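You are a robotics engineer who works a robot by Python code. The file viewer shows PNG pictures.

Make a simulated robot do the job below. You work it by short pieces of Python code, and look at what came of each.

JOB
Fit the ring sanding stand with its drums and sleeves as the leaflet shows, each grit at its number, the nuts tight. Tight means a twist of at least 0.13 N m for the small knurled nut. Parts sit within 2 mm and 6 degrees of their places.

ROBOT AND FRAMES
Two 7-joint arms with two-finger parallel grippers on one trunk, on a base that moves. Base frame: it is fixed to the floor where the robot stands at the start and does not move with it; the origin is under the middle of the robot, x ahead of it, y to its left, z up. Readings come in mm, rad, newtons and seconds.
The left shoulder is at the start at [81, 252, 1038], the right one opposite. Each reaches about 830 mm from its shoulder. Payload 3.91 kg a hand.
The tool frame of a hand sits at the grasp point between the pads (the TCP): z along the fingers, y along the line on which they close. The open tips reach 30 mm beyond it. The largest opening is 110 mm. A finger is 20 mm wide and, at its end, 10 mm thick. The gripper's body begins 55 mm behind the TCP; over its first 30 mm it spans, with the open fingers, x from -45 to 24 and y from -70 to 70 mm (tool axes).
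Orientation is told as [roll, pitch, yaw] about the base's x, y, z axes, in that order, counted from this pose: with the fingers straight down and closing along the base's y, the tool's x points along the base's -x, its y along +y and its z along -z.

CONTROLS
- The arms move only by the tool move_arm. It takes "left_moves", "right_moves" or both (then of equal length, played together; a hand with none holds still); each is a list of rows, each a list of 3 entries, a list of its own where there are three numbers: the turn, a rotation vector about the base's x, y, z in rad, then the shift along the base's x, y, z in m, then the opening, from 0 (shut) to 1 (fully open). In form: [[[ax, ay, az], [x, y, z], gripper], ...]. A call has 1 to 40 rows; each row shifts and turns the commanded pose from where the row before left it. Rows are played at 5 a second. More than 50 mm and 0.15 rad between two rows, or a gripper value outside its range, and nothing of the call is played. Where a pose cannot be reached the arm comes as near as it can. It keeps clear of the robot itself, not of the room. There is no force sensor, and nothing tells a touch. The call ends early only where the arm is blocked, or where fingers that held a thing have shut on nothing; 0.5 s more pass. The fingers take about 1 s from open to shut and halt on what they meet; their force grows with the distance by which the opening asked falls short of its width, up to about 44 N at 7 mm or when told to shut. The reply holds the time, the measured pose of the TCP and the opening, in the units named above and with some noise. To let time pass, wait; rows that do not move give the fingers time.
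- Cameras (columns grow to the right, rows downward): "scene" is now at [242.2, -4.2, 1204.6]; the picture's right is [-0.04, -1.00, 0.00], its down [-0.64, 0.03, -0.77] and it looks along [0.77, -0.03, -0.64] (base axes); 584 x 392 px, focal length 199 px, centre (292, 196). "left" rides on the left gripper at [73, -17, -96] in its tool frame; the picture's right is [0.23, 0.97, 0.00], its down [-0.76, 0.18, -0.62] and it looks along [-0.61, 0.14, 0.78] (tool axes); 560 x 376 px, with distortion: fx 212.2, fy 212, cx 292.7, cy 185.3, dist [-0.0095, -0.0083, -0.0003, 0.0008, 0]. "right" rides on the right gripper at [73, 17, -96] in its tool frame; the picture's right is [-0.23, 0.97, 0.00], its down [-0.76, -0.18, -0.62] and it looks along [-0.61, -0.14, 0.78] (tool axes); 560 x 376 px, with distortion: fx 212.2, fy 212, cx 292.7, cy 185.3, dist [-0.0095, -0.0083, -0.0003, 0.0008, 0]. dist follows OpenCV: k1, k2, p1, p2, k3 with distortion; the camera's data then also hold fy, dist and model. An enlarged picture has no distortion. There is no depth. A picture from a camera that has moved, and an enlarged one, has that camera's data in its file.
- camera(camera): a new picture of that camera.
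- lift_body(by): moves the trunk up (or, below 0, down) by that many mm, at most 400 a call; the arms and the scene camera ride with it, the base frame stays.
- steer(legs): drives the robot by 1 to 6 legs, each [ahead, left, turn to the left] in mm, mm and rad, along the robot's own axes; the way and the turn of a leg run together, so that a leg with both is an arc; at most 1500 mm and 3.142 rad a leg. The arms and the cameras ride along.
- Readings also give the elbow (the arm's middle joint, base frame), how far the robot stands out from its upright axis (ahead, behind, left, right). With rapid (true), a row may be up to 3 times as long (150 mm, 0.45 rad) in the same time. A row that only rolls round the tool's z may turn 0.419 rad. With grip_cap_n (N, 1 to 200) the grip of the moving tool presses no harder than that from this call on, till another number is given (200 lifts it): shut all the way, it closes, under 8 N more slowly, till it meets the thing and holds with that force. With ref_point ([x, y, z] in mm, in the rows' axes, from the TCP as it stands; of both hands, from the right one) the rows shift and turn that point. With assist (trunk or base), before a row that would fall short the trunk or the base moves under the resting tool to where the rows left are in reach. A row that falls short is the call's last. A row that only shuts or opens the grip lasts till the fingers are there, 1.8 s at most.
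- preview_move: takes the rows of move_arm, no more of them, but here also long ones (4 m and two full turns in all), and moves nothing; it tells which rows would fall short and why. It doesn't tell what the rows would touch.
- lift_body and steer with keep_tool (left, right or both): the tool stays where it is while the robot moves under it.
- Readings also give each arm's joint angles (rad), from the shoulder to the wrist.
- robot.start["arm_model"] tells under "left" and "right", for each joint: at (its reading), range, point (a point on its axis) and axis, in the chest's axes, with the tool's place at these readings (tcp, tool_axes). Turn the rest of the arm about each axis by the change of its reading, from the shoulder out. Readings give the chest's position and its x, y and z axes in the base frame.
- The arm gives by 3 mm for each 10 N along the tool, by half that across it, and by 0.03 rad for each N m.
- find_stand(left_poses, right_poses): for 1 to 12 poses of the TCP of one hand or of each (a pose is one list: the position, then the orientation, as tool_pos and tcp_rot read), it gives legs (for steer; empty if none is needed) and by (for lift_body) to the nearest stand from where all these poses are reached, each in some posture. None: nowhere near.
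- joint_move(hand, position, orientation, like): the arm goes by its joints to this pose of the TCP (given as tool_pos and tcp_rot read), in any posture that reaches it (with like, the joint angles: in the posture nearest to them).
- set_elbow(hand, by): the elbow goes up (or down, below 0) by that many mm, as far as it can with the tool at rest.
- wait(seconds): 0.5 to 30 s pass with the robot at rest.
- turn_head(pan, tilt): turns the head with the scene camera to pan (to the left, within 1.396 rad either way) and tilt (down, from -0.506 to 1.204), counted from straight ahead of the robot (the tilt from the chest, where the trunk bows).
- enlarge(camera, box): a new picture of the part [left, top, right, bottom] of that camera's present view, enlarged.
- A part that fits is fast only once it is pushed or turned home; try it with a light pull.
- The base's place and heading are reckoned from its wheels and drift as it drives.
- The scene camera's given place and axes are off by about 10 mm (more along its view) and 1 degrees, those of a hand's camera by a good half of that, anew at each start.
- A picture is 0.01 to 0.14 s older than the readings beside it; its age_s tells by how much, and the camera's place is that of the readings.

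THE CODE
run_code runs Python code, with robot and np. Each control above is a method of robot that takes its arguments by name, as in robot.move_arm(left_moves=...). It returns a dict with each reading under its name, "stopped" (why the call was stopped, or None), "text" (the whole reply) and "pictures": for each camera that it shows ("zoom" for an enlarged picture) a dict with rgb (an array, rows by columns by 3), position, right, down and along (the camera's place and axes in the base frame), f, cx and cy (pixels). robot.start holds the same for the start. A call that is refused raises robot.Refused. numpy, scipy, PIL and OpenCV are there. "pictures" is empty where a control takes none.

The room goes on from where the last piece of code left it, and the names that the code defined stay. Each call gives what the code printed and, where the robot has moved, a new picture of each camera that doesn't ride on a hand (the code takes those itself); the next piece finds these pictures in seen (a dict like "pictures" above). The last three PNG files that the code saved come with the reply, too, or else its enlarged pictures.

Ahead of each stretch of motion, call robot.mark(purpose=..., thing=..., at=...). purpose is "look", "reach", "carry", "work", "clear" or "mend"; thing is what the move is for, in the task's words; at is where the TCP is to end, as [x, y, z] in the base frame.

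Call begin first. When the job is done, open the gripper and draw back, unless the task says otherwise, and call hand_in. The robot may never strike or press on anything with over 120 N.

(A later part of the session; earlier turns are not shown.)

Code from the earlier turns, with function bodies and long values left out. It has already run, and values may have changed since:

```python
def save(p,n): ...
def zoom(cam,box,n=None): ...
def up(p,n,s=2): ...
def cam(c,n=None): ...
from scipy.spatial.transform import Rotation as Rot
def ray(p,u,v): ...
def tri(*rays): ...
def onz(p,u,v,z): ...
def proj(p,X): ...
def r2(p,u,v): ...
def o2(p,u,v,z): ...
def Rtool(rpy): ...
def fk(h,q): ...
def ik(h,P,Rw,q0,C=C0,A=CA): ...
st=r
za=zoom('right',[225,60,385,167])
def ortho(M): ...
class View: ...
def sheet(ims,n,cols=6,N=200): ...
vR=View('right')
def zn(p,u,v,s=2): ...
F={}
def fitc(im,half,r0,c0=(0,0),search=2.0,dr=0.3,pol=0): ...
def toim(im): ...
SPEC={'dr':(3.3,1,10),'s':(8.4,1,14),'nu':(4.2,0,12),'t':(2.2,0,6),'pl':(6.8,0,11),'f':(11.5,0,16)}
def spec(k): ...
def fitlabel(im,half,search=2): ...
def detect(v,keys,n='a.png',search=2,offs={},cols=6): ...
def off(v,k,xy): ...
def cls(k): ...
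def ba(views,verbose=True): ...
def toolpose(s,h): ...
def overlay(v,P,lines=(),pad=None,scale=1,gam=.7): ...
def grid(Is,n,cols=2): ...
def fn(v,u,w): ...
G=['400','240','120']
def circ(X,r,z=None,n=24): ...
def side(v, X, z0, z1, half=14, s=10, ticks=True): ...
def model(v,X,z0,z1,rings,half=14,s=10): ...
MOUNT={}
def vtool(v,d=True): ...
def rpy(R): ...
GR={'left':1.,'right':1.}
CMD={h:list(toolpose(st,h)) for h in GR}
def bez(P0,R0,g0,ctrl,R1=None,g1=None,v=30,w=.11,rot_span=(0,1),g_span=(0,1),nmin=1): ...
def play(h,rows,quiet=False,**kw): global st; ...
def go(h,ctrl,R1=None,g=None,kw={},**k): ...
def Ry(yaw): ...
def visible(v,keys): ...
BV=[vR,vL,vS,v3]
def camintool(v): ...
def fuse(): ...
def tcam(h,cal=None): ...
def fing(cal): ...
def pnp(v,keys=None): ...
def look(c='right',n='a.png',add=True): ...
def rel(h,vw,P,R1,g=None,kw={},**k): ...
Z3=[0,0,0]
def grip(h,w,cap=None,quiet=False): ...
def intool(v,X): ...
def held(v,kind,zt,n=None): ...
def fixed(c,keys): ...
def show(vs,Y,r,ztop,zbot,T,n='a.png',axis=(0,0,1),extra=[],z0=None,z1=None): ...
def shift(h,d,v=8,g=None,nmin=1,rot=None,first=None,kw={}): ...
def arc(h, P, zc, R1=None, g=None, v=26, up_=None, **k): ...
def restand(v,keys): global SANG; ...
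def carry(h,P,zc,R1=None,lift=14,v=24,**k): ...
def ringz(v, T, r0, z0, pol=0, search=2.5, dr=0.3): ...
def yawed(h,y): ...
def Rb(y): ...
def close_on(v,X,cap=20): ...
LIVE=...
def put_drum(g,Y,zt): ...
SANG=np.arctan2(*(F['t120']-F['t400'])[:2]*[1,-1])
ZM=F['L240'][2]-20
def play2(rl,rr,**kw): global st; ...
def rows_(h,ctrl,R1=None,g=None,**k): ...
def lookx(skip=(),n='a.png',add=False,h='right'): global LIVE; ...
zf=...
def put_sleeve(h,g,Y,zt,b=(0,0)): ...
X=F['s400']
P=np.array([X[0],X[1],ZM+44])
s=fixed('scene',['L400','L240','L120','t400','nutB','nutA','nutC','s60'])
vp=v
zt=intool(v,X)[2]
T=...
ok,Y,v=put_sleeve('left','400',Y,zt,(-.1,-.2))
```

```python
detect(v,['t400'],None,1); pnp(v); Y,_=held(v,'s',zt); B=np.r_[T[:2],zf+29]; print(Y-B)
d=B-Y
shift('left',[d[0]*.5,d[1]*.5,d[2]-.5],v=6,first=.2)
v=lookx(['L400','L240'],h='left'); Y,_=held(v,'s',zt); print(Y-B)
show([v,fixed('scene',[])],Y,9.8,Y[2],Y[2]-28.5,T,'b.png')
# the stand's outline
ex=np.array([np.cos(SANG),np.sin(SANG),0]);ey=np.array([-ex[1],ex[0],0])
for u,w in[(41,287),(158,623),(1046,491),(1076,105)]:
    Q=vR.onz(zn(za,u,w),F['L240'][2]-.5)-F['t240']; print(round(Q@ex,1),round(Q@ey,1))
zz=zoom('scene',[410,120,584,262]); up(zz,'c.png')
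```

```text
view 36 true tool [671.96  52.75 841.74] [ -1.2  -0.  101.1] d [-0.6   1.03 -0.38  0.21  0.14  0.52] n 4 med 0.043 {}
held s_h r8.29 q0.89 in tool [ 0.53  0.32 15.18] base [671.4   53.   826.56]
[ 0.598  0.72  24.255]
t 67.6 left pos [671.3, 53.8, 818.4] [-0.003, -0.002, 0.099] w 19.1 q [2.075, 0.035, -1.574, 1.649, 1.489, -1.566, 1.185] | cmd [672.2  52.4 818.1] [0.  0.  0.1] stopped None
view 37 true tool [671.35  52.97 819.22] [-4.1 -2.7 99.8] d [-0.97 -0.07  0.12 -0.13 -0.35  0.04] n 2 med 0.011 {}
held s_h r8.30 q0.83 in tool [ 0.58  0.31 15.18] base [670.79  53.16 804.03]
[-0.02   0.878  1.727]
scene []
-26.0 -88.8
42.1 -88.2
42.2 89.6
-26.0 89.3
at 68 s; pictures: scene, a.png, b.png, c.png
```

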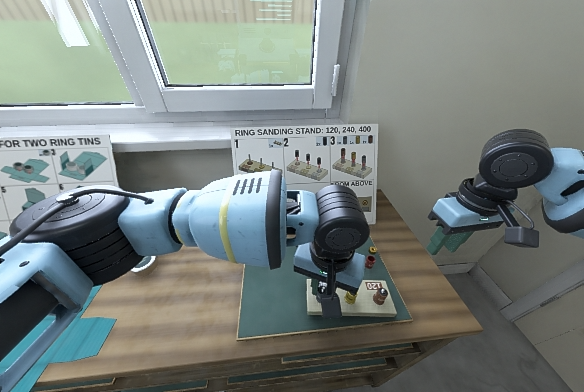

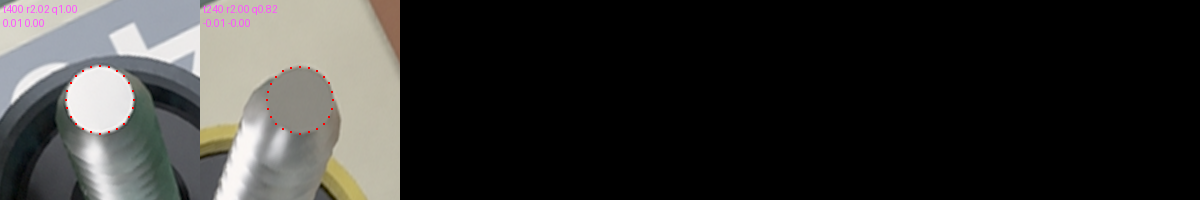

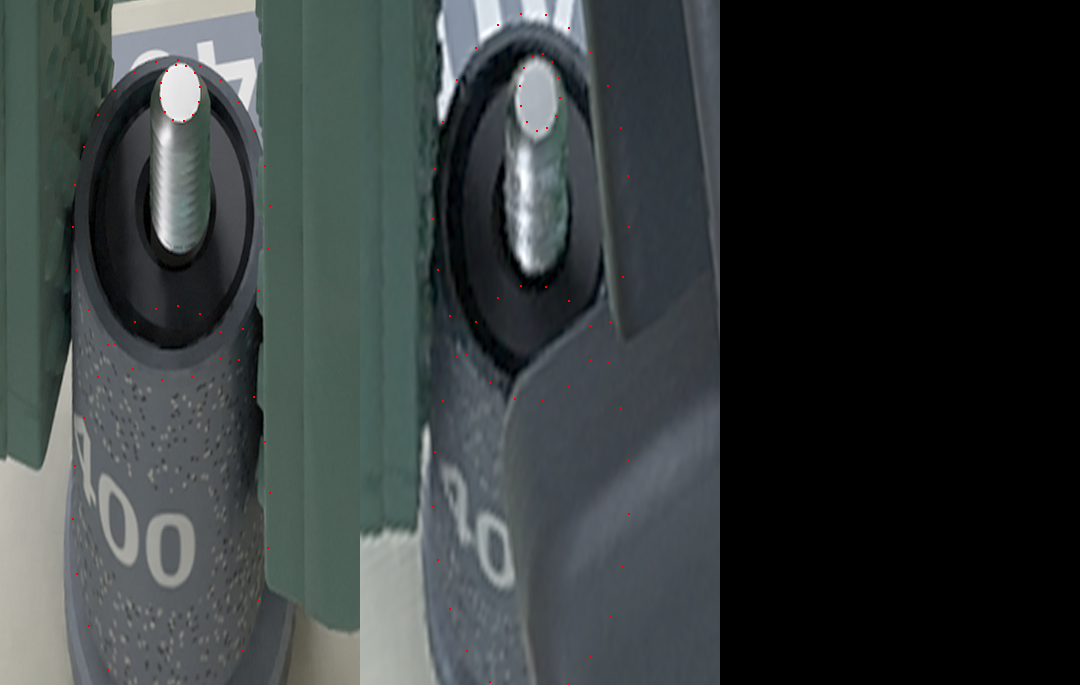

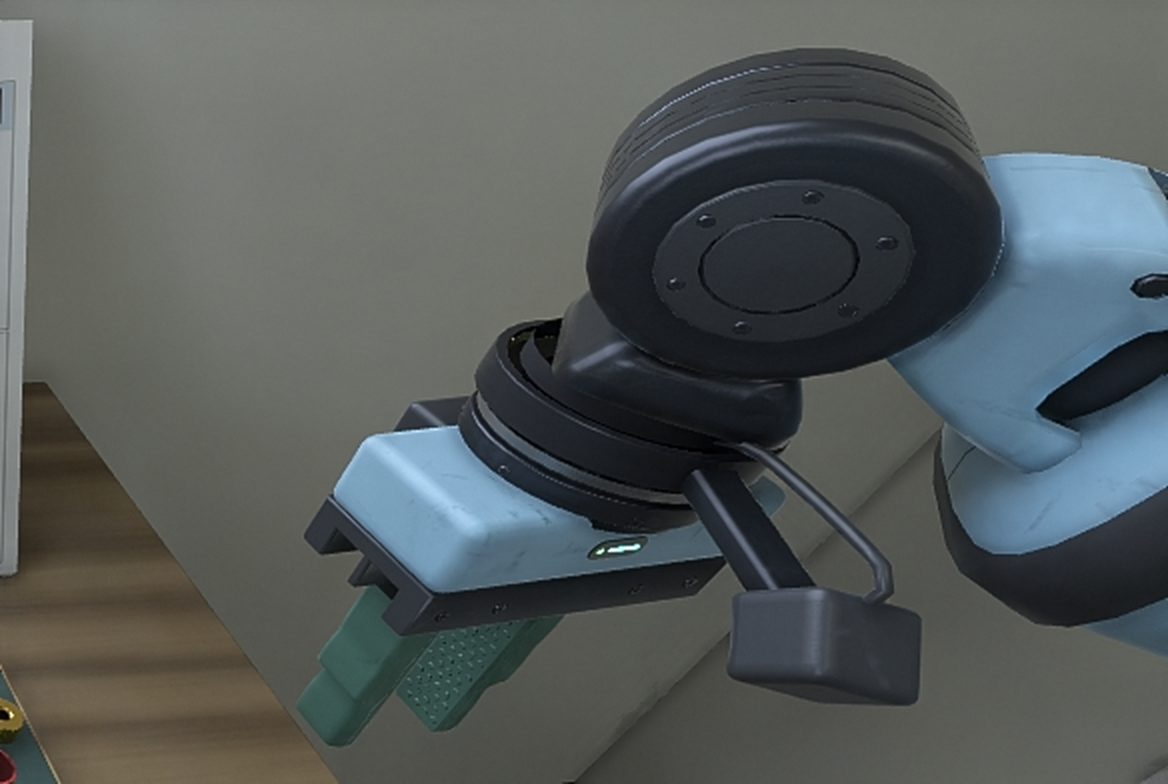

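```python
robot.mark(purpose='work',thing='400 sleeve',at=[T[0],T[1],816.5])
shift('left',[0,-.3,-2.0])
v=lookx(['L400','L240'],h='left'); Y,_=held(v,'s',zt); print(Y-B)
robot.mark(purpose='clear',thing='400 sleeve',at=[T[0],T[1],860])
grip('left',36)
ez=np.array([0,0,1.]); a_=np.radians(42)
zt_=-ey*np.cos(a_)-ez*np.sin(a_); RH=np.stack([np.cross(ex,zt_),ex,zt_],1)
O4=np.r_[F['t400'][:2],ZM]
PH=O4+8*ex+13*ey+11*ez-30*zt_; PRE=PH+95*ey+30*ez
print(PH,PRE,rpy(RH))
t=CMD['left'][1]
rl=rows_('left',[[t[0],t[1],880],[t[0],t[1],885],t+[0,0,70]+60*ey,PRE+[0,0,40],PRE],RH,90,v=20,w=.1,rot_span=(.2,1),g_span=(.4,1))
print(len(rl),robot.preview_move(left_moves=rl)['text'])
C1=np.array(st['chest position']);A1=np.array(st['chest axes']).T
def sim(h,rows):
    q=np.array(st[h+'_joint angles']); R,t=CMD[h]
    for i,r_ in enumerate(rows):
        R=Rot.from_rotvec(r_[0]).as_matrix()@R; t=t+np.array(r_[1])*1000; q,e,el=ik(h,t,R,q,C1,A1)
        if i%3==0 or i==len(rows)-1: print(i,t.round(),'tip',(t+30*R[:,2]).round(),q.round(2),round(e,1),el.round())
    return q
q=sim('left',rl); print(ik('left',PH,RH,q,C1,A1))
X=F['nutB']; t=CMD['right'][1]
rr=rows_('right',[[830,-40,880],[790,90,880],[X[0],X[1],880],[X[0],X[1],850],[X[0],X[1],ZM+30+22]],Rb(2.6),34,v=20,w=.11,rot_span=(0,.85))
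print(len(rr),robot.preview_move(right_moves=rr)['text']); sim('right',rr)
```

```text
t 68.1 left pos [671.2, 53.5, 816.9] [-0.003, 0.0, 0.099] w 19.1 q [2.072, 0.031, -1.576, 1.642, 1.487, -1.566, 1.18] | cmd [672.2  52.1 816.1] [0.  0.  0.1] stopped None
view 38 true tool [671.81  53.02 817.51] [ -2.4  -1.1 100.6] d [ 0.35 -1.23  1.26  0.37  0.54  0.41] n 2 med 0.011 {}
held s_h r8.35 q0.75 in tool [ 0.66  0.24 15.18] base [671.15  53.16 802.32]
[0.346 0.878 0.018]
t 68.7 left pos [673.6, 53.4, 816.1] [-0.003, 0.002, 0.101] w 36.1 q [2.07, 0.031, -1.578, 1.639, 1.485, -1.566, 1.178] | cmd [672.2  52.1 816.1] [0.  0.  0.1] stopped None
[662.332  87.465 781.311] [620.221 172.621 811.311] [ 0.    -0.838 -1.112]
19 every row is in reach
0 [672.  52. 823.] tip [672.  52. 793.] [ 2.08  0.03 -1.57  1.64  1.5  -1.58  1.18] 0.0 [ 502.  310. 1014.]
3 [672.  53. 849.] tip [672.  53. 819.] [ 2.12  0.03 -1.53  1.65  1.54 -1.61  1.19] 0.0 [ 502.  311. 1027.]
6 [663.  71. 875.] tip [667.  69. 845.] [ 2.13  0.16 -1.47  1.81  1.5  -1.54  1.03] 0.0 [ 480.  348. 1033.]
9 [646. 109. 870.] tip [654. 102. 843.] [ 2.05  0.41 -1.43  2.02  1.41 -1.35  0.7 ] 0.0 [ 424.  409. 1010.]
12 [632. 143. 854.] tip [642. 131. 829.] [ 1.93  0.63 -1.4   2.11  1.41 -1.12  0.24] 0.0 [359. 449. 979.]
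15 [623. 165. 833.] tip [634. 148. 811.] [ 1.8   0.76 -1.36  2.08  1.54 -0.96 -0.22] 0.0 [314. 463. 954.]
18 [620. 173. 811.] tip [630. 153. 791.] [ 1.7   0.79 -1.33  2.02  1.68 -0.89 -0.61] 0.0 [295. 462. 932.]
(array([ 1.679,  0.524, -1.405,  1.908,  1.459, -0.835, -0.415]), np.float64(0.00036662131392243283), array([367.37 , 417.289, 903.591]))
21 right hand would fall short: row 14, 15, 16, 17, 18 (row 14: the arm would meet the other arm; short by 12.0 mm and 0.07 rad; the last pose is in reach with the trunk moved by -200.0 mm; with assist the robot looks for a place from which the rows are in reach)
0 [ 848. -129.  876.] tip [ 848. -129.  846.] [ 2.03  1.07 -1.33  1.92  1.56 -1.71  0.65] 0.0 [ 760. -422. 1023.]
3 [839. -93. 877.] tip [839. -93. 847.] [ 2.05  0.97 -1.34  1.89  1.56 -1.72  0.47] 0.0 [ 773. -391. 1022.]
6 [825. -45. 878.] tip [825. -45. 848.] [ 2.06  0.83 -1.35  1.85  1.55 -1.72  0.23] 0.0 [ 785. -348. 1021.]
9 [804.  13. 878.] tip [804.  13. 848.] [ 2.07  0.67 -1.37  1.78  1.54 -1.72 -0.09] 0.0 [ 793. -293. 1021.]
12 [776.  69. 874.] tip [775.  70. 844.] [ 2.08  0.5  -1.4   1.7   1.53 -1.71 -0.43] 0.0 [ 791. -237. 1021.]
15 [746. 112. 860.] tip [745. 112. 830.] [ 2.07  0.37 -1.43  1.64  1.5  -1.68 -0.73] 0.0 [ 782. -194. 1016.]
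18 [732. 125. 825.] tip [732. 125. 795.] [ 2.02  0.33 -1.47  1.62  1.45 -1.63 -0.79] 0.0 [ 777. -181.  998.]
20 [732. 125. 802.] tip [732. 125. 772.] [ 1.99  0.32 -1.49  1.61  1.42 -1.6  -0.79] 0.0 [ 776. -181.  987.]
at 69 s; pictures: scene, a.png
```

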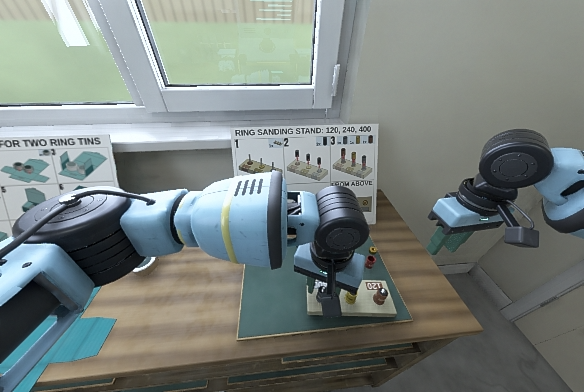

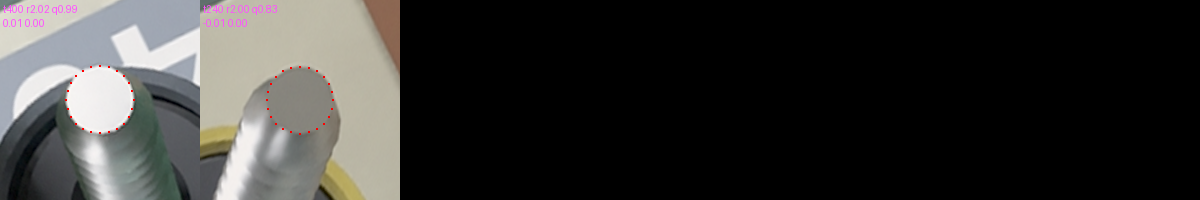

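```python
def pad(rows,n,g,pre=0):
    rows=[[Z3,Z3,g]]*pre+rows; return rows+[[Z3,Z3,rows[-1][2]]]*(n-len(rows))
n=len(rr)+6
RL,RR=pad(rl,n,GR['left']),pad(rr,n,GR['right'],6)
print(robot.preview_move(left_moves=RL,right_moves=RR)['text'])
T=F['t400']; m=lambda d:(np.array(d)/1000).tolist()
P1=np.array([X[0],X[1],ZM+52]); g1=18/110; g2=32/110; gl=90/110; gh=68/110
xr=[[Z3,m([0,0,-20]),g1],[Z3,m([0,0,85]),g1],[[0,0,2.0],m([T[0]-X[0],T[1]-X[1],0]),g1],[Z3,m([0,0,-32]),g2],[Z3,Z3,g2]]+[[[0,0,-.8],Z3,g2]]*7
xl=[[Z3,Z3,gl]]*4+[[Z3,m(PH-PRE),gh]]+[[Z3,Z3,gh]]*7
print(n,robot.preview_move(left_moves=RL+xl,right_moves=RR+xr)['text'])
```

```text
every row is in reach
27 every row is in reach
at 69 s; pictures: scene
```

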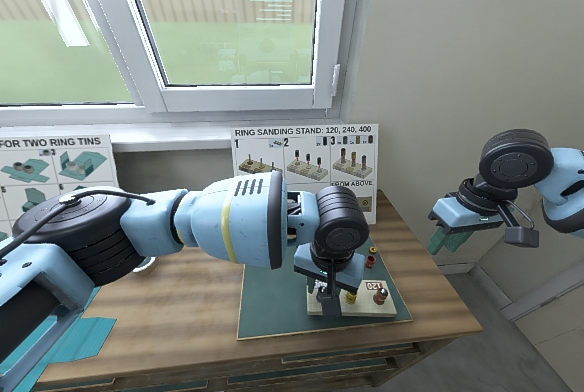

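```python
robot.mark(purpose='reach',thing='knurled nut',at=[X[0],X[1],ZM+32.5])
play2(RL,RR)
v=lookx(add=True); print(intool(v,X)); up(v.full,'b.png'); vl=View('left'); fuse(); up(vl.full,'c.png')
```

```text
t 74.6 left pos [618.0, 174.0, 813.2] [0.011, -0.84, -1.117] w 90.4 q [1.707, 0.799, -1.335, 2.03, 1.681, -0.881, -0.604] | cmd [620.2 172.6 811.3] [ 0.    -0.838 -1.112] stopped None
t 74.6 right pos [731.7, 125.4, 801.5] [-0.003, -0.006, 2.597] w 33.7 q [1.977, 0.328, -1.468, 1.621, 1.401, -1.618, -0.787] | cmd [731.8 124.9 802.2] [-0.001 -0.004  2.6  ] stopped None
view 39 true tool [731.89 124.03 802.21] [  -1.9   -3.6 2597.8] d [-0.86 -0.41  1.27  0.44 -0.32  0.57] n 4 med 0.019 {}
[-0.355 -0.624 40.223]
at 75 s; pictures: scene, a.png, b.png, c.png
```

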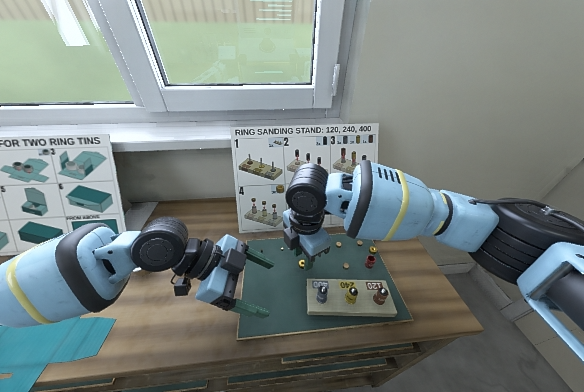

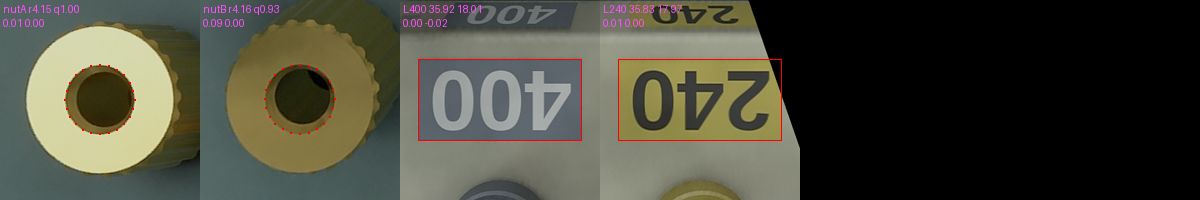

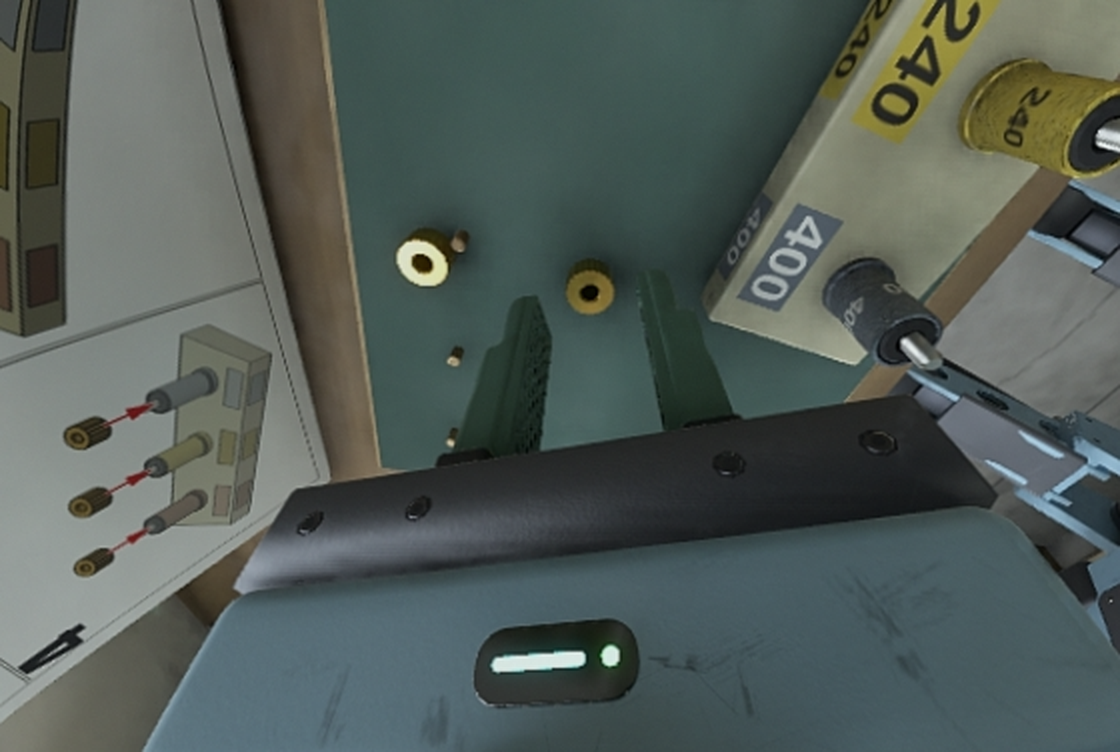

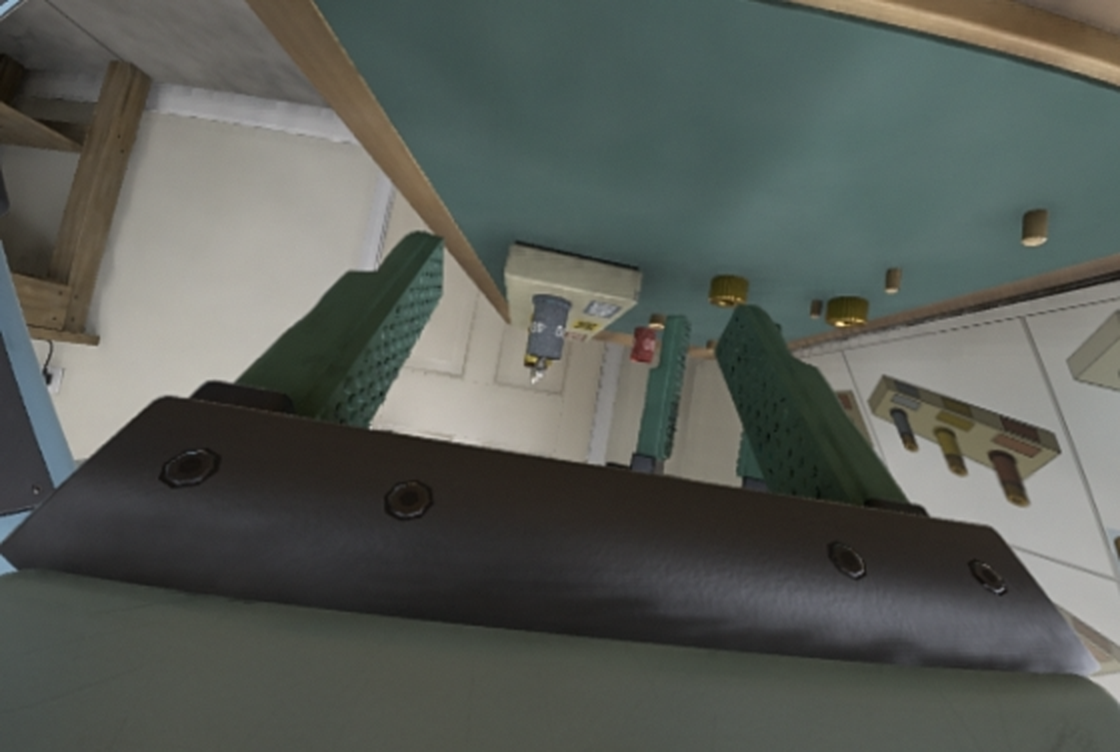

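```python
detect(v,['t400'],None,1); ba(BV)
z1=zoom('left',[240,115,334,200]); up(z1,'a.png')
z2=zoom('left',[315,120,440,203]); up(z2,'b.png')
T=F['t400']; zf=F['f240'][2]; ZM=F['L240'][2]-20; X=F['nutB']
grid([model(w,T,T[2]-17,T[2]+5,[circ(T,2,n=8)],8,24) for w in (v,vl)]+[model(vl,X,ZM-6,ZM+20,[circ(X,9.3,ZM),circ(X,9.3)],12,16)],'c.png',3)
print(T,zf,ZM,X,intool(v,X))
```

```text
cost 71.9 dof 228
left [ 3.62 -3.29 -5.3  -3.45  4.18 10.44  1.07] +- [1.9 1.5 1.5 0.3 0.3 0.4 1.9]
right [-2.81 -3.92  3.46 -1.03  1.83 -9.23 -0.16] +- [1.2 1.2 1.3 0.2 0.2 0.4 1.2]
scene [10.74  8.9  -0.   -2.44  2.27  0.99  2.07] +- [2.5 2.4 2.3 0.8 0.9 1.1 2.2]
0 right [-0.78 -0.26  0.02  0.18 -0.32  0.09] med 0.04 {}
1 left [ 1.52  0.85 -0.42 -0.01  0.05 -0.1 ] med 0.05 {}
2 scene [ 0.   -0.25 -0.14 -0.01  0.01 -0.01] med 0.07 {}
3 right [-0.26  0.1   0.29 -0.39  0.06  0.11] med 0.03 {}
4 right [-0.23 -0.41 -0.02  0.14 -0.05  0.57] med 0.01 {}
5 right [-0.19 -0.03  0.77 -0.18 -0.2   0.18] med 0.03 {}
6 right [-0.01 -1.07  0.05  0.34 -0.38 -0.73] med 0.03 {}
9 right [-0.12  1.23 -0.97 -0.43 -0.02 -0.32] med 0.03 {}
14 right [-0.06 -0.84 -0.49  0.48  0.18  0.06] med 0.03 {}
16 right [-0.65  0.18 -0.87  0.04  0.22 -0.35] med 0.04 {}
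20 right [ 0.07  0.36  0.16 -0.    0.06 -0.01] med 0.01 {}
26 left [-0.27  0.79  0.17 -0.35 -0.1  -0.28] med 0.05 {}
28 left [ 0.38  0.2   0.47 -0.1   0.82  0.33] med 0.07 {}
39 right [-0.24 -0.03  0.93  0.27 -0.33  0.47] med 0.01 {}
[670.665  52.299 814.924] 773.4232775666109 750.2389904473328 [731.699 124.89  762.065] [-0.238 -0.588 40.097]
at 75 s; pictures: a.png, b.png, c.png
```

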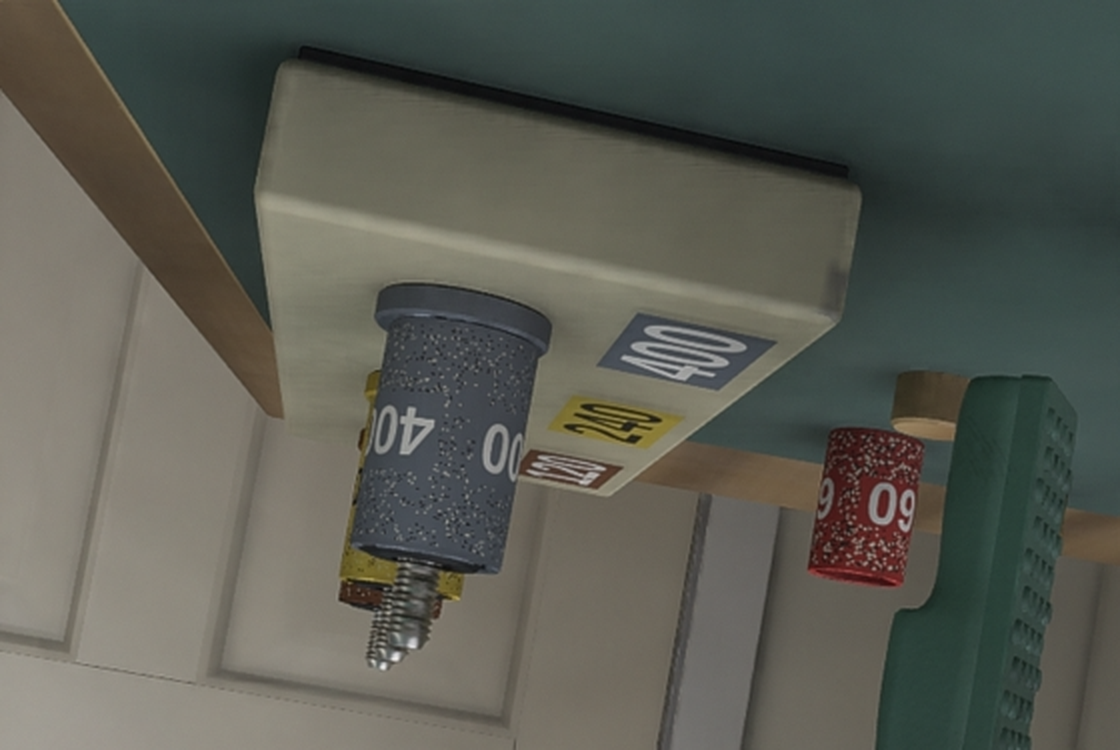

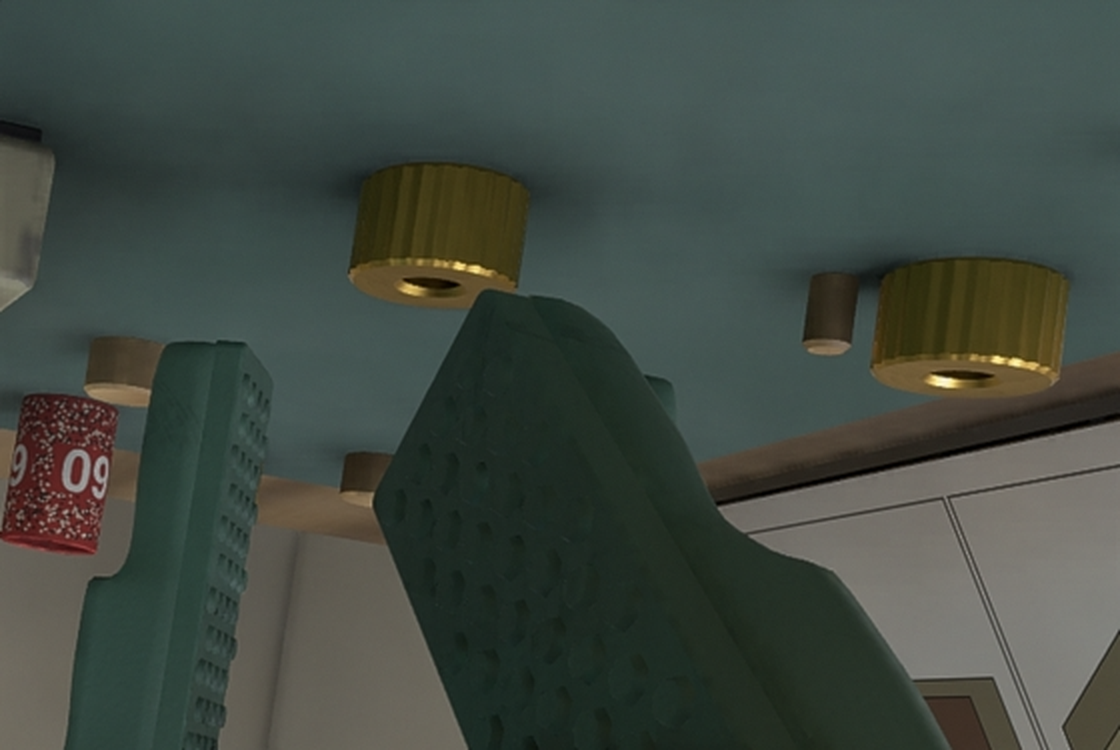

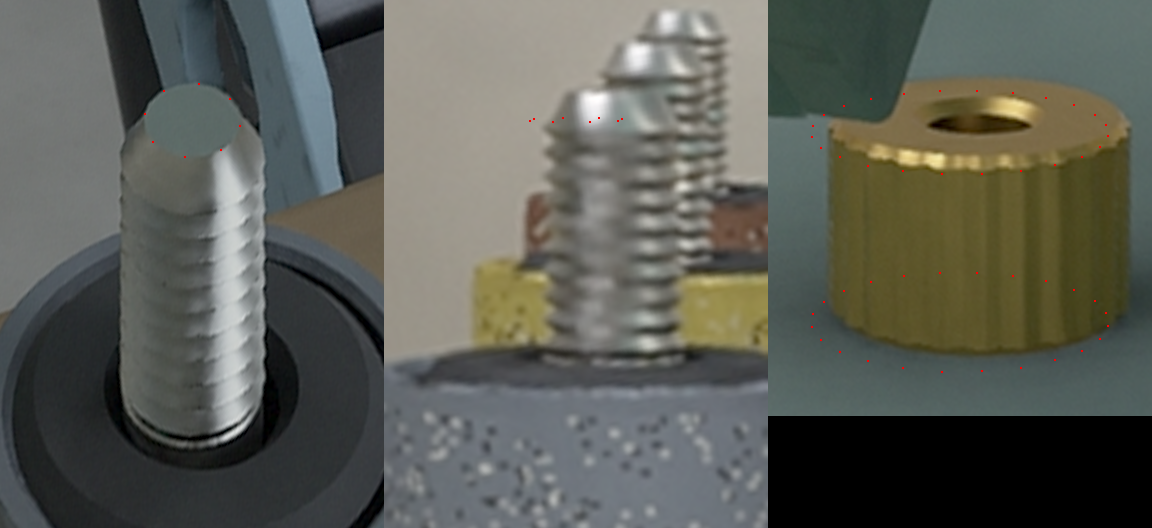

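```python
ZM=X[2]-11.6
rel('right',v,[X[0],X[1],ZM+32.3],Ry(2.6),v=8)
v=lookx(add=True); print(intool(v,X))
if np.linalg.norm(intool(v,X)[:2])<1.5 and 19.5<intool(v,X)[2]<22.5:
    grip('right',0,20); LIVE.remove('nutB')
    v=lookx(); zt=intool(v,X)[2]; print(intool(v,X)); held(v,'nu',zt,'b.png')
```

```text
t 75.6 right pos [732.2, 123.0, 782.4] [-0.005, -0.006, 2.597] w 33.7 q [1.958, 0.33, -1.501, 1.607, 1.382, -1.578, -0.798] | cmd [731.8 125.7 782.8] [0.001 0.    2.603] stopped None
view 41 true tool [733.73 123.5  782.94] [  -3.8   -3.6 2596.4] d [ 0.63 -1.16 -0.25  1.16  0.54  0.74] n 4 med 0.021 {}
[-2.383 -0.058 20.887]
at 76 s; pictures: scene, a.png
```

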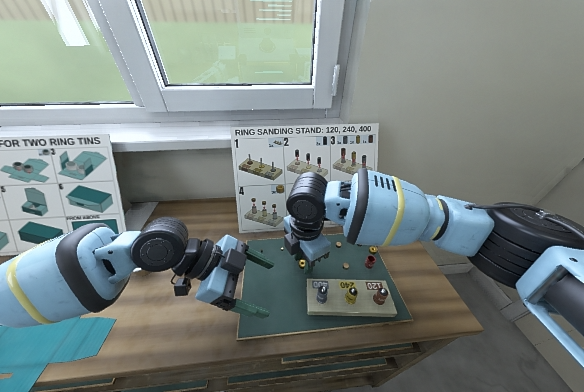

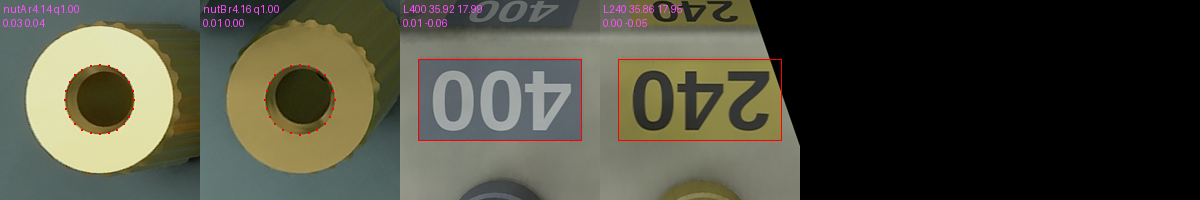

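```python
R,t=vtool(v); p=intool(v,X); d=R@[p[0],p[1],0]; d[2]=0
shift('right',d*.75,g=26)
v=lookx(); print(intool(v,X))
if np.linalg.norm(intool(v,X)[:2])<1.5 and 19.3<intool(v,X)[2]<22.5:
    grip('right',0,20); LIVE.remove('nutB')
    v=lookx(); zt=intool(v,X)[2]; print(intool(v,X)); Y,_=held(v,'nu',zt,'b.png'); vg=v
```

```text
t 76.3 right pos [729.4, 125.1, 783.8] [-0.003, -0.003, 2.607] w 27.7 q [1.958, 0.325, -1.501, 1.613, 1.381, -1.58, -0.796] | cmd [730.3 126.6 782.8] [0.001 0.    2.603] stopped None
code13:39: RuntimeWarning: invalid value encountered in scalar divide
  e.append(x[i]+.5*(y0-y2)/(y0-2*y1+y2)/s)
Traceback (most recent call last):
  File "code51", line 4, in <module>
    v=lookx(); print(intool(v,X))
  File "code39", line 24, in lookx
    try: return look(h,n,add)
                ~~~~^^^^^^^^^
  File "code21", line 42, in look
    with contextlib.redirect_stdout(io.StringIO()): pnp(v)
                                                    ~~~^^^
  File "code21", line 31, in pnp
    d0=least_squares(lambda d:np.r_[((v.nrm(X,None,d)-ob)*(dep/sg)[:,None]).ravel(),d/VSIG],v.d,loss='soft_l1',x_scale=VSIG).x
       ~~~~~~~~~~~~~^^^^^^^^^^^^^^^^^^^^^^^^^^^^^^^^^^^^^^^^^^^^^^^^^^^^^^^^^^^^^^^^^^^^^^^^^^^^^^^^^^^^^^^^^^^^^^^^^^^^^^^^
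ValueError: Residuals are not finite in the initial point.
at 76 s; pictures: scene, 477_zoom.png, 478_zoom.png, 479_zoom.png
```

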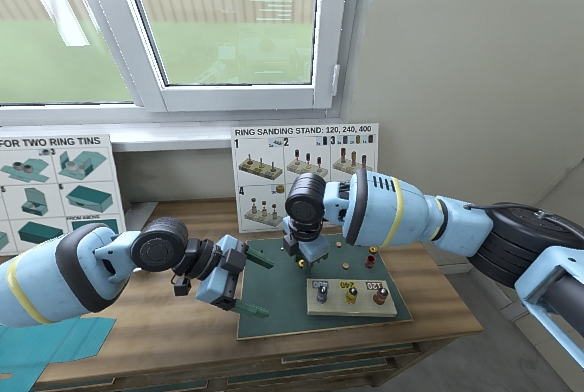

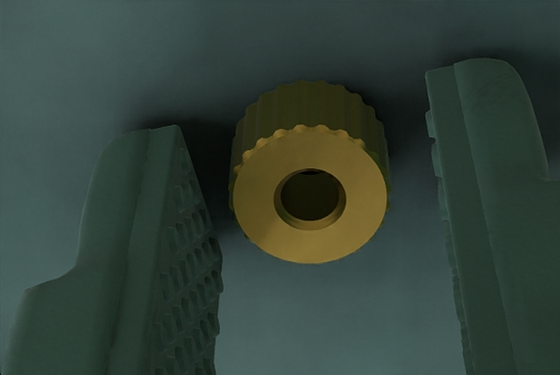

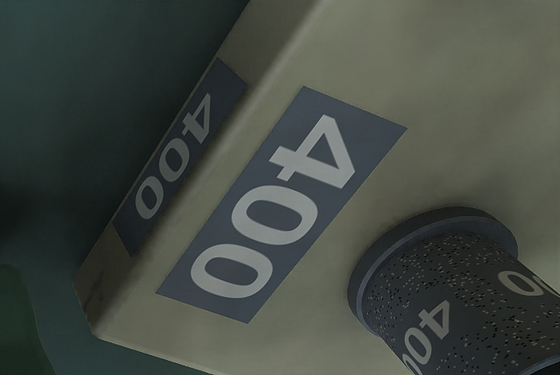

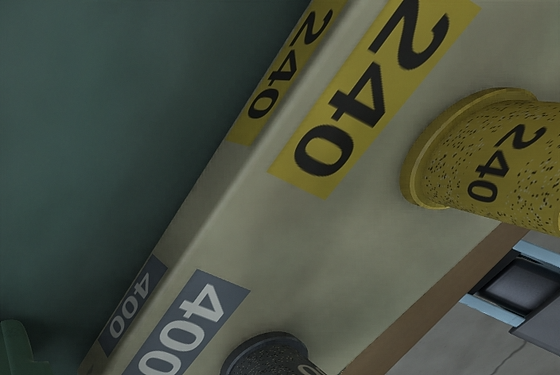

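```python
import warnings; warnings.filterwarnings('ignore')
_detect=detect
def detect(v,keys,n='a.png',search=2,offs={},cols=6):
    out=[]
    for k in keys:
        try: ims=_detect(v,[k],None,search,offs)
        except Exception: v.obs.pop(k,None); continue
        if not ims: continue
        w=ims[0][0].split('\n')[0].split(); 
        good=np.isfinite(v.obs[k]).all() and ((abs(float(w[1])-35.9)<(.3 if search<1.2 else .7) and abs(float(w[2])-17.95)<(.25 if search<1.2 else .5)) if k[0]=='L' else float(w[2][1:])>.55 or k.endswith('_h'))
        if not good: v.obs.pop(k)
        out.append((ims[0][0]+('' if good else ' BAD'),ims[0][1]))
    if n and out: sheet(out,n,cols)
    return out
SPEC['nu']=(4.13,0,12)
v=lookx(['L240']); print(intool(v,X))
if np.linalg.norm(intool(v,X)[:2])<1.5 and 19.3<intool(v,X)[2]<22.5:
    grip('right',0,20); LIVE.remove('nutB')
    v=lookx(['L240']); zt=intool(v,X)[2]; print(intool(v,X)); Y,_=held(v,'nu',zt,'b.png'); vg=v
```

```text
view 43 true tool [730.22 124.49 782.86] [  -5.    -1.8 2604.8] d [ 1.12 -2.03 -1.02  1.05  0.35  0.24] n 3 med 0.067 {}
[ 1.099 -0.996 20.795]
t 77.4 right pos [729.4, 125.2, 783.8] [-0.004, -0.003, 2.599] w 17.7 q [1.957, 0.325, -1.501, 1.613, 1.381, -1.58, -0.791] | cmd [730.3 126.6 782.8] [0.001 0.    2.603] stopped None
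view 44 true tool [730.24 124.49 782.81] [  -4.8   -2.5 2598.4] d [ 1.63 -0.82 -0.05  0.37  0.45  0.41] n 2 med 0.045 {}
[ 1.094 -1.001 20.744]
held nu_h r4.15 q0.93 in tool [ 1.12 -0.14 20.74] base [731.28 124.14 762.06]
at 77 s; pictures: scene, a.png, b.png
```

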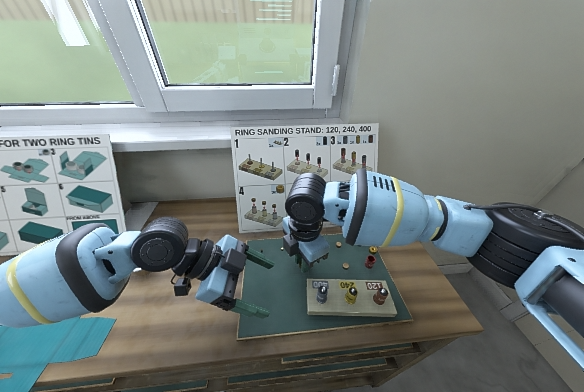

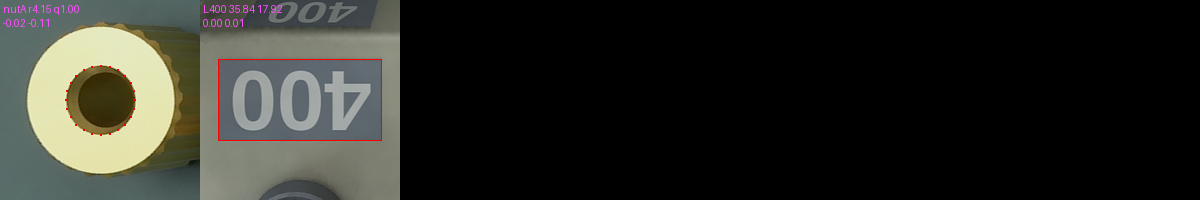

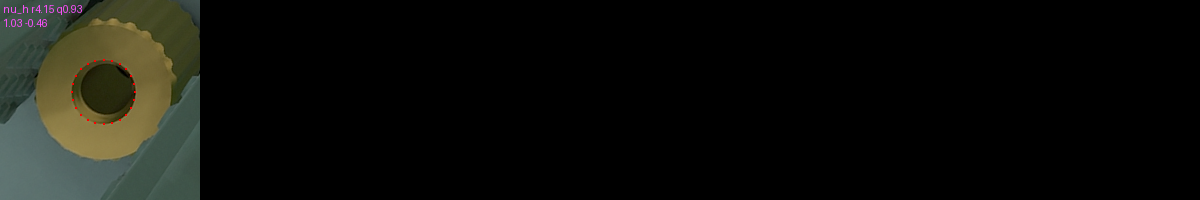

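```python
def carry_rows(h,P,zc,R1=None,lift=14,v=24,g=None,**k):
    R,t=CMD[h]; P=np.array(P,float); rows=[[Z3,[0,0,lift*f/1000],GR[h]] for f in(.3,.7)]; t=t+[0,0,lift]
    a=np.r_[t[:2],zc]; b=np.r_[P[:2],zc]
    return rows+bez(t,R,GR[h],[a,a,a+(b-a)*.3+[0,0,8],a+(b-a)*.7+[0,0,8],b,b,P],R1,None if g is None else g/110,v=v,**{'rot_span':(.1,.8),**k})
pn=intool(v,Y); T=F['t400']
P=np.r_[T[:2],T[2]+5+11.6]-Ry(4.6)@pn+[0,1.8,0]
rr=carry_rows('right',P,874,Rb(4.6),w=.112,rot_span=(0,.92))
rl=rows_('left',[PH+30*ey+12*ez,PH+ez*1.0],None,v=14)
RL=pad(rl,len(rr),GR['left'],len(rr)-len(rl))
pv=robot.preview_move(left_moves=RL,right_moves=rr)['text']; print(len(rr),pv)
if pv=='every row is in reach':
    robot.mark(purpose='carry',thing='knurled nut',at=[T[0],T[1],845])
    play2(RL,rr)
    v=lookx(['t400'],add=True); Y,_=held(v,'nu',zt); print(Y-T); up(v.full,'b.png')
    vl=View('left'); fuse(); up(vl.full,'c.png')
```

```text
22 every row is in reach
t 82.2 left pos [659.6, 88.3, 781.8] [0.006, -0.837, -1.112] w 90.4 q [1.693, 0.529, -1.422, 1.918, 1.456, -0.82, -0.401] | cmd [662.3  87.5 782.3] [ 0.    -0.838 -1.112] stopped None
t 82.2 right pos [669.7, 50.6, 852.5] [-0.005, -0.003, -1.684] w 17.7 q [2.051, 0.485, -1.438, 2.03, 1.527, -1.686, -2.534] | cmd [670.7  53.  852.3] [-0.003  0.003 -1.683] stopped None
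view 45 true tool [670.36  51.4  852.89] [   -5.2    -1.8 -1682.8] d [ 1.32  1.2   0.75 -0.07  0.18  0.08] n 5 med 0.022 {}
held nu_h r4.15 q0.92 in tool [ 1.18 -0.09 20.74] base [670.29  52.55 832.14]
[-0.373  0.249 17.219]
at 82 s; pictures: scene, a.png, b.png, c.png
```

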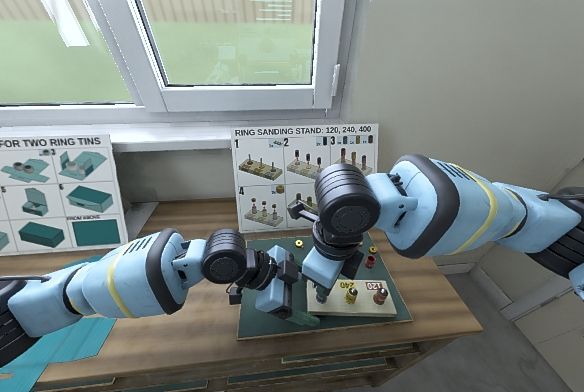

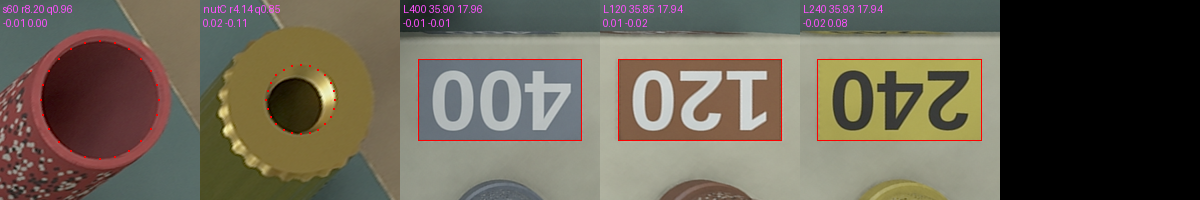

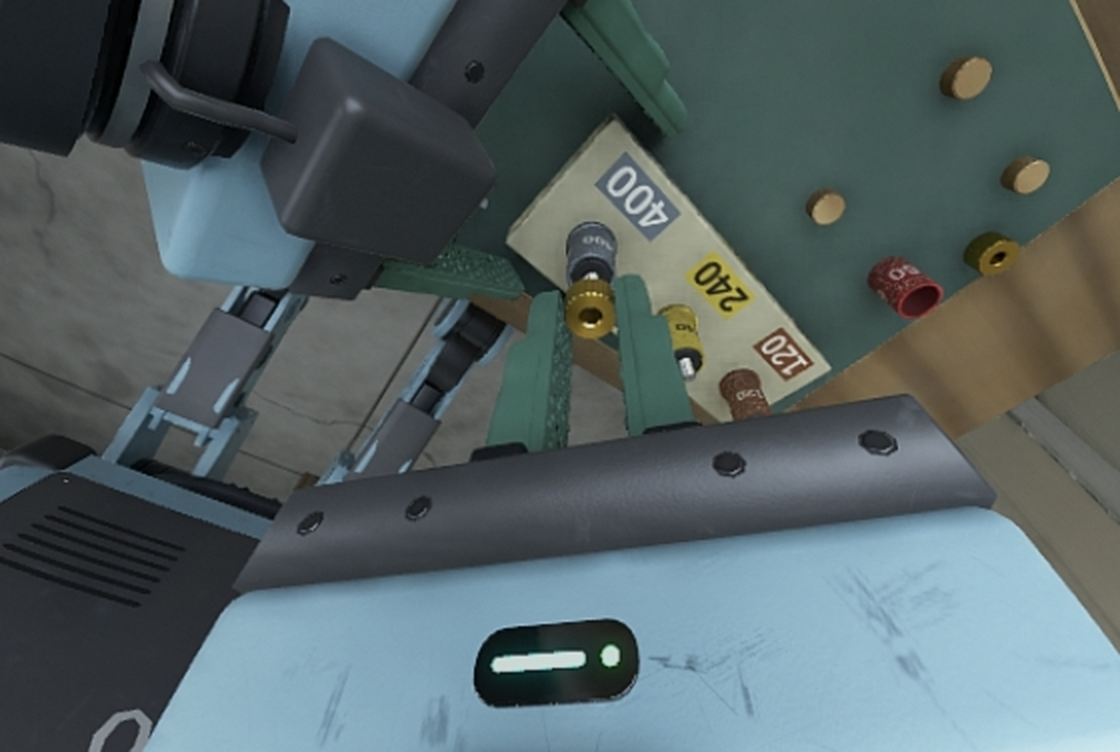

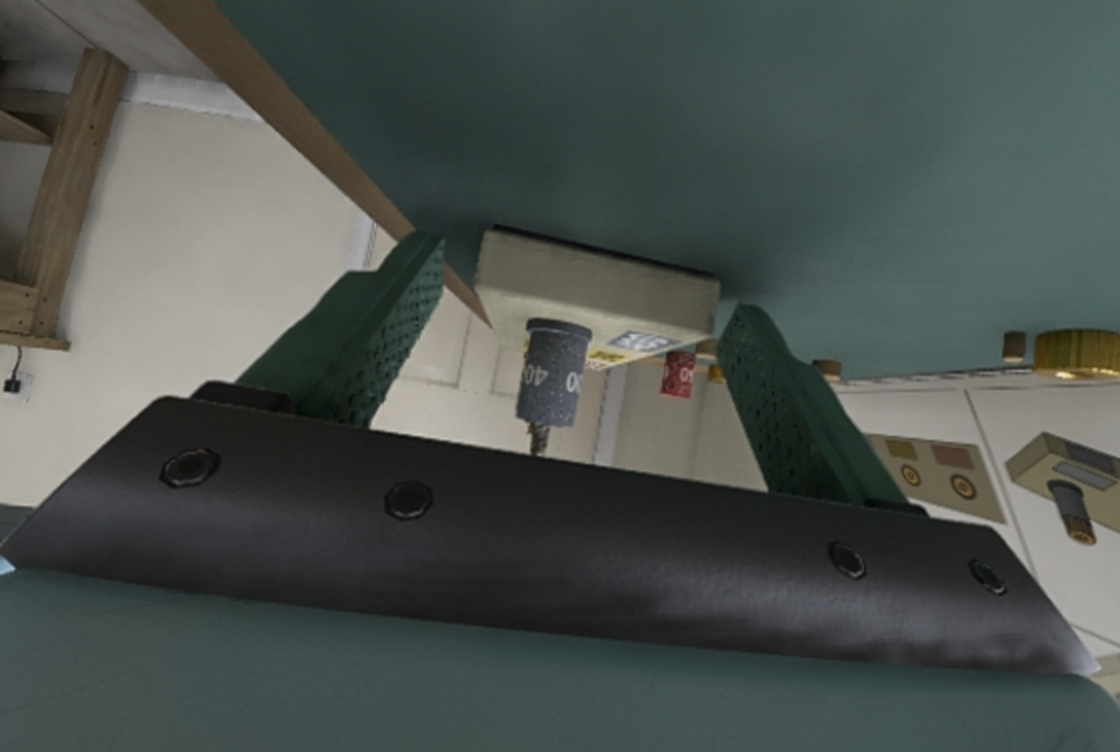

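```python
ba(BV); T=F['t400']; zf=F['f240'][2]; SANG=np.arctan2(*(F['t120']-F['t400'])[:2]*[1,-1]); ex=np.array([np.cos(SANG),np.sin(SANG),0]);ey=np.array([-ex[1],ex[0],0])
O4=np.r_[T[:2],ZM]
def SF(P): d=np.array(P)-O4; return np.array([d@ex,d@ey,d[2]])
R,t=vtool(vl); print('left tip (ex,s,h) by readings',SF(t+30*R[:,2]))
ims=detect(vl,['L400'],None,4)
corn=[O4+a*ex+30*ey+h*ez for a in(-26,42.2) for h in(2,10,19.7)]
I1=model(vl,T,ZM-5,ZM+70,[circ(T,11.5,zf-1.5),circ(T,9.8,zf+28.7),circ(T,3,zf+35),np.array(corn)],50,11)
I1.save('a.png')
Pf=np.array([[x,y,30] for x in(-9.2,9.2) for y in(-46,46)])@R.T+t
I,_=overlay(v,np.r_[Pf,np.array(corn)],scale=2); I.save('b.png')
```

```text
cost 82.1 dof 246
left [ 3.58 -3.22 -5.3  -3.48  4.17 10.36  1.  ] +- [1.8 1.5 1.5 0.3 0.3 0.4 1.9]
right [-2.66 -3.95  3.26 -1.1   1.85 -9.48  0.17] +- [1.  1.1 1.2 0.2 0.2 0.4 1.1]
scene [10.6   8.98 -0.07 -2.39  2.3   0.92  2.16] +- [2.4 2.4 2.3 0.8 0.9 1.1 2.2]
0 right [-0.72 -0.21 -0.1   0.17 -0.32  0.03] med 0.04 {}
1 left [ 1.38  0.93 -0.46  0.   -0.06 -0.12] med 0.06 {}
2 scene [-0.   -0.25 -0.14 -0.01  0.01 -0.01] med 0.07 {}
3 right [-0.17  0.16  0.19 -0.42  0.04  0.03] med 0.02 {}
4 right [-0.28 -0.44 -0.18  0.1  -0.05  0.49] med 0.01 {}
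5 right [-0.11  0.04  0.67 -0.2  -0.2   0.13] med 0.03 {}
6 right [ 0.05 -1.02 -0.07  0.32 -0.38 -0.78] med 0.03 {}
9 right [-0.04  1.37 -1.02 -0.47 -0.02 -0.38] med 0.03 {}
14 right [-0.08 -0.52 -0.55  0.35  0.19  0.  ] med 0.03 {}
16 right [-0.67  0.24 -1.05  0.    0.24 -0.4 ] med 0.04 {}
20 right [ 0.08  0.5   0.04 -0.04  0.05 -0.08] med 0.01 {}
26 left [-0.56  0.8   0.01 -0.39 -0.21 -0.25] med 0.06 {}
28 left [ 0.21  0.27  0.42 -0.15  0.77  0.37] med 0.07 {}
39 right [-0.36  0.46  0.89 -0.   -0.43  0.35] med 0.01 {}
41 right [ 0.58 -0.73 -0.28  0.87  0.44  0.63] med 0.02 {}
45 right [ 0.91  1.4   0.68 -0.13 -0.06 -0.  ] med 0.02 {}
left tip (ex,s,h) by readings [ 5.652 15.338 11.859]
at 82 s; pictures: a.png, b.png
```

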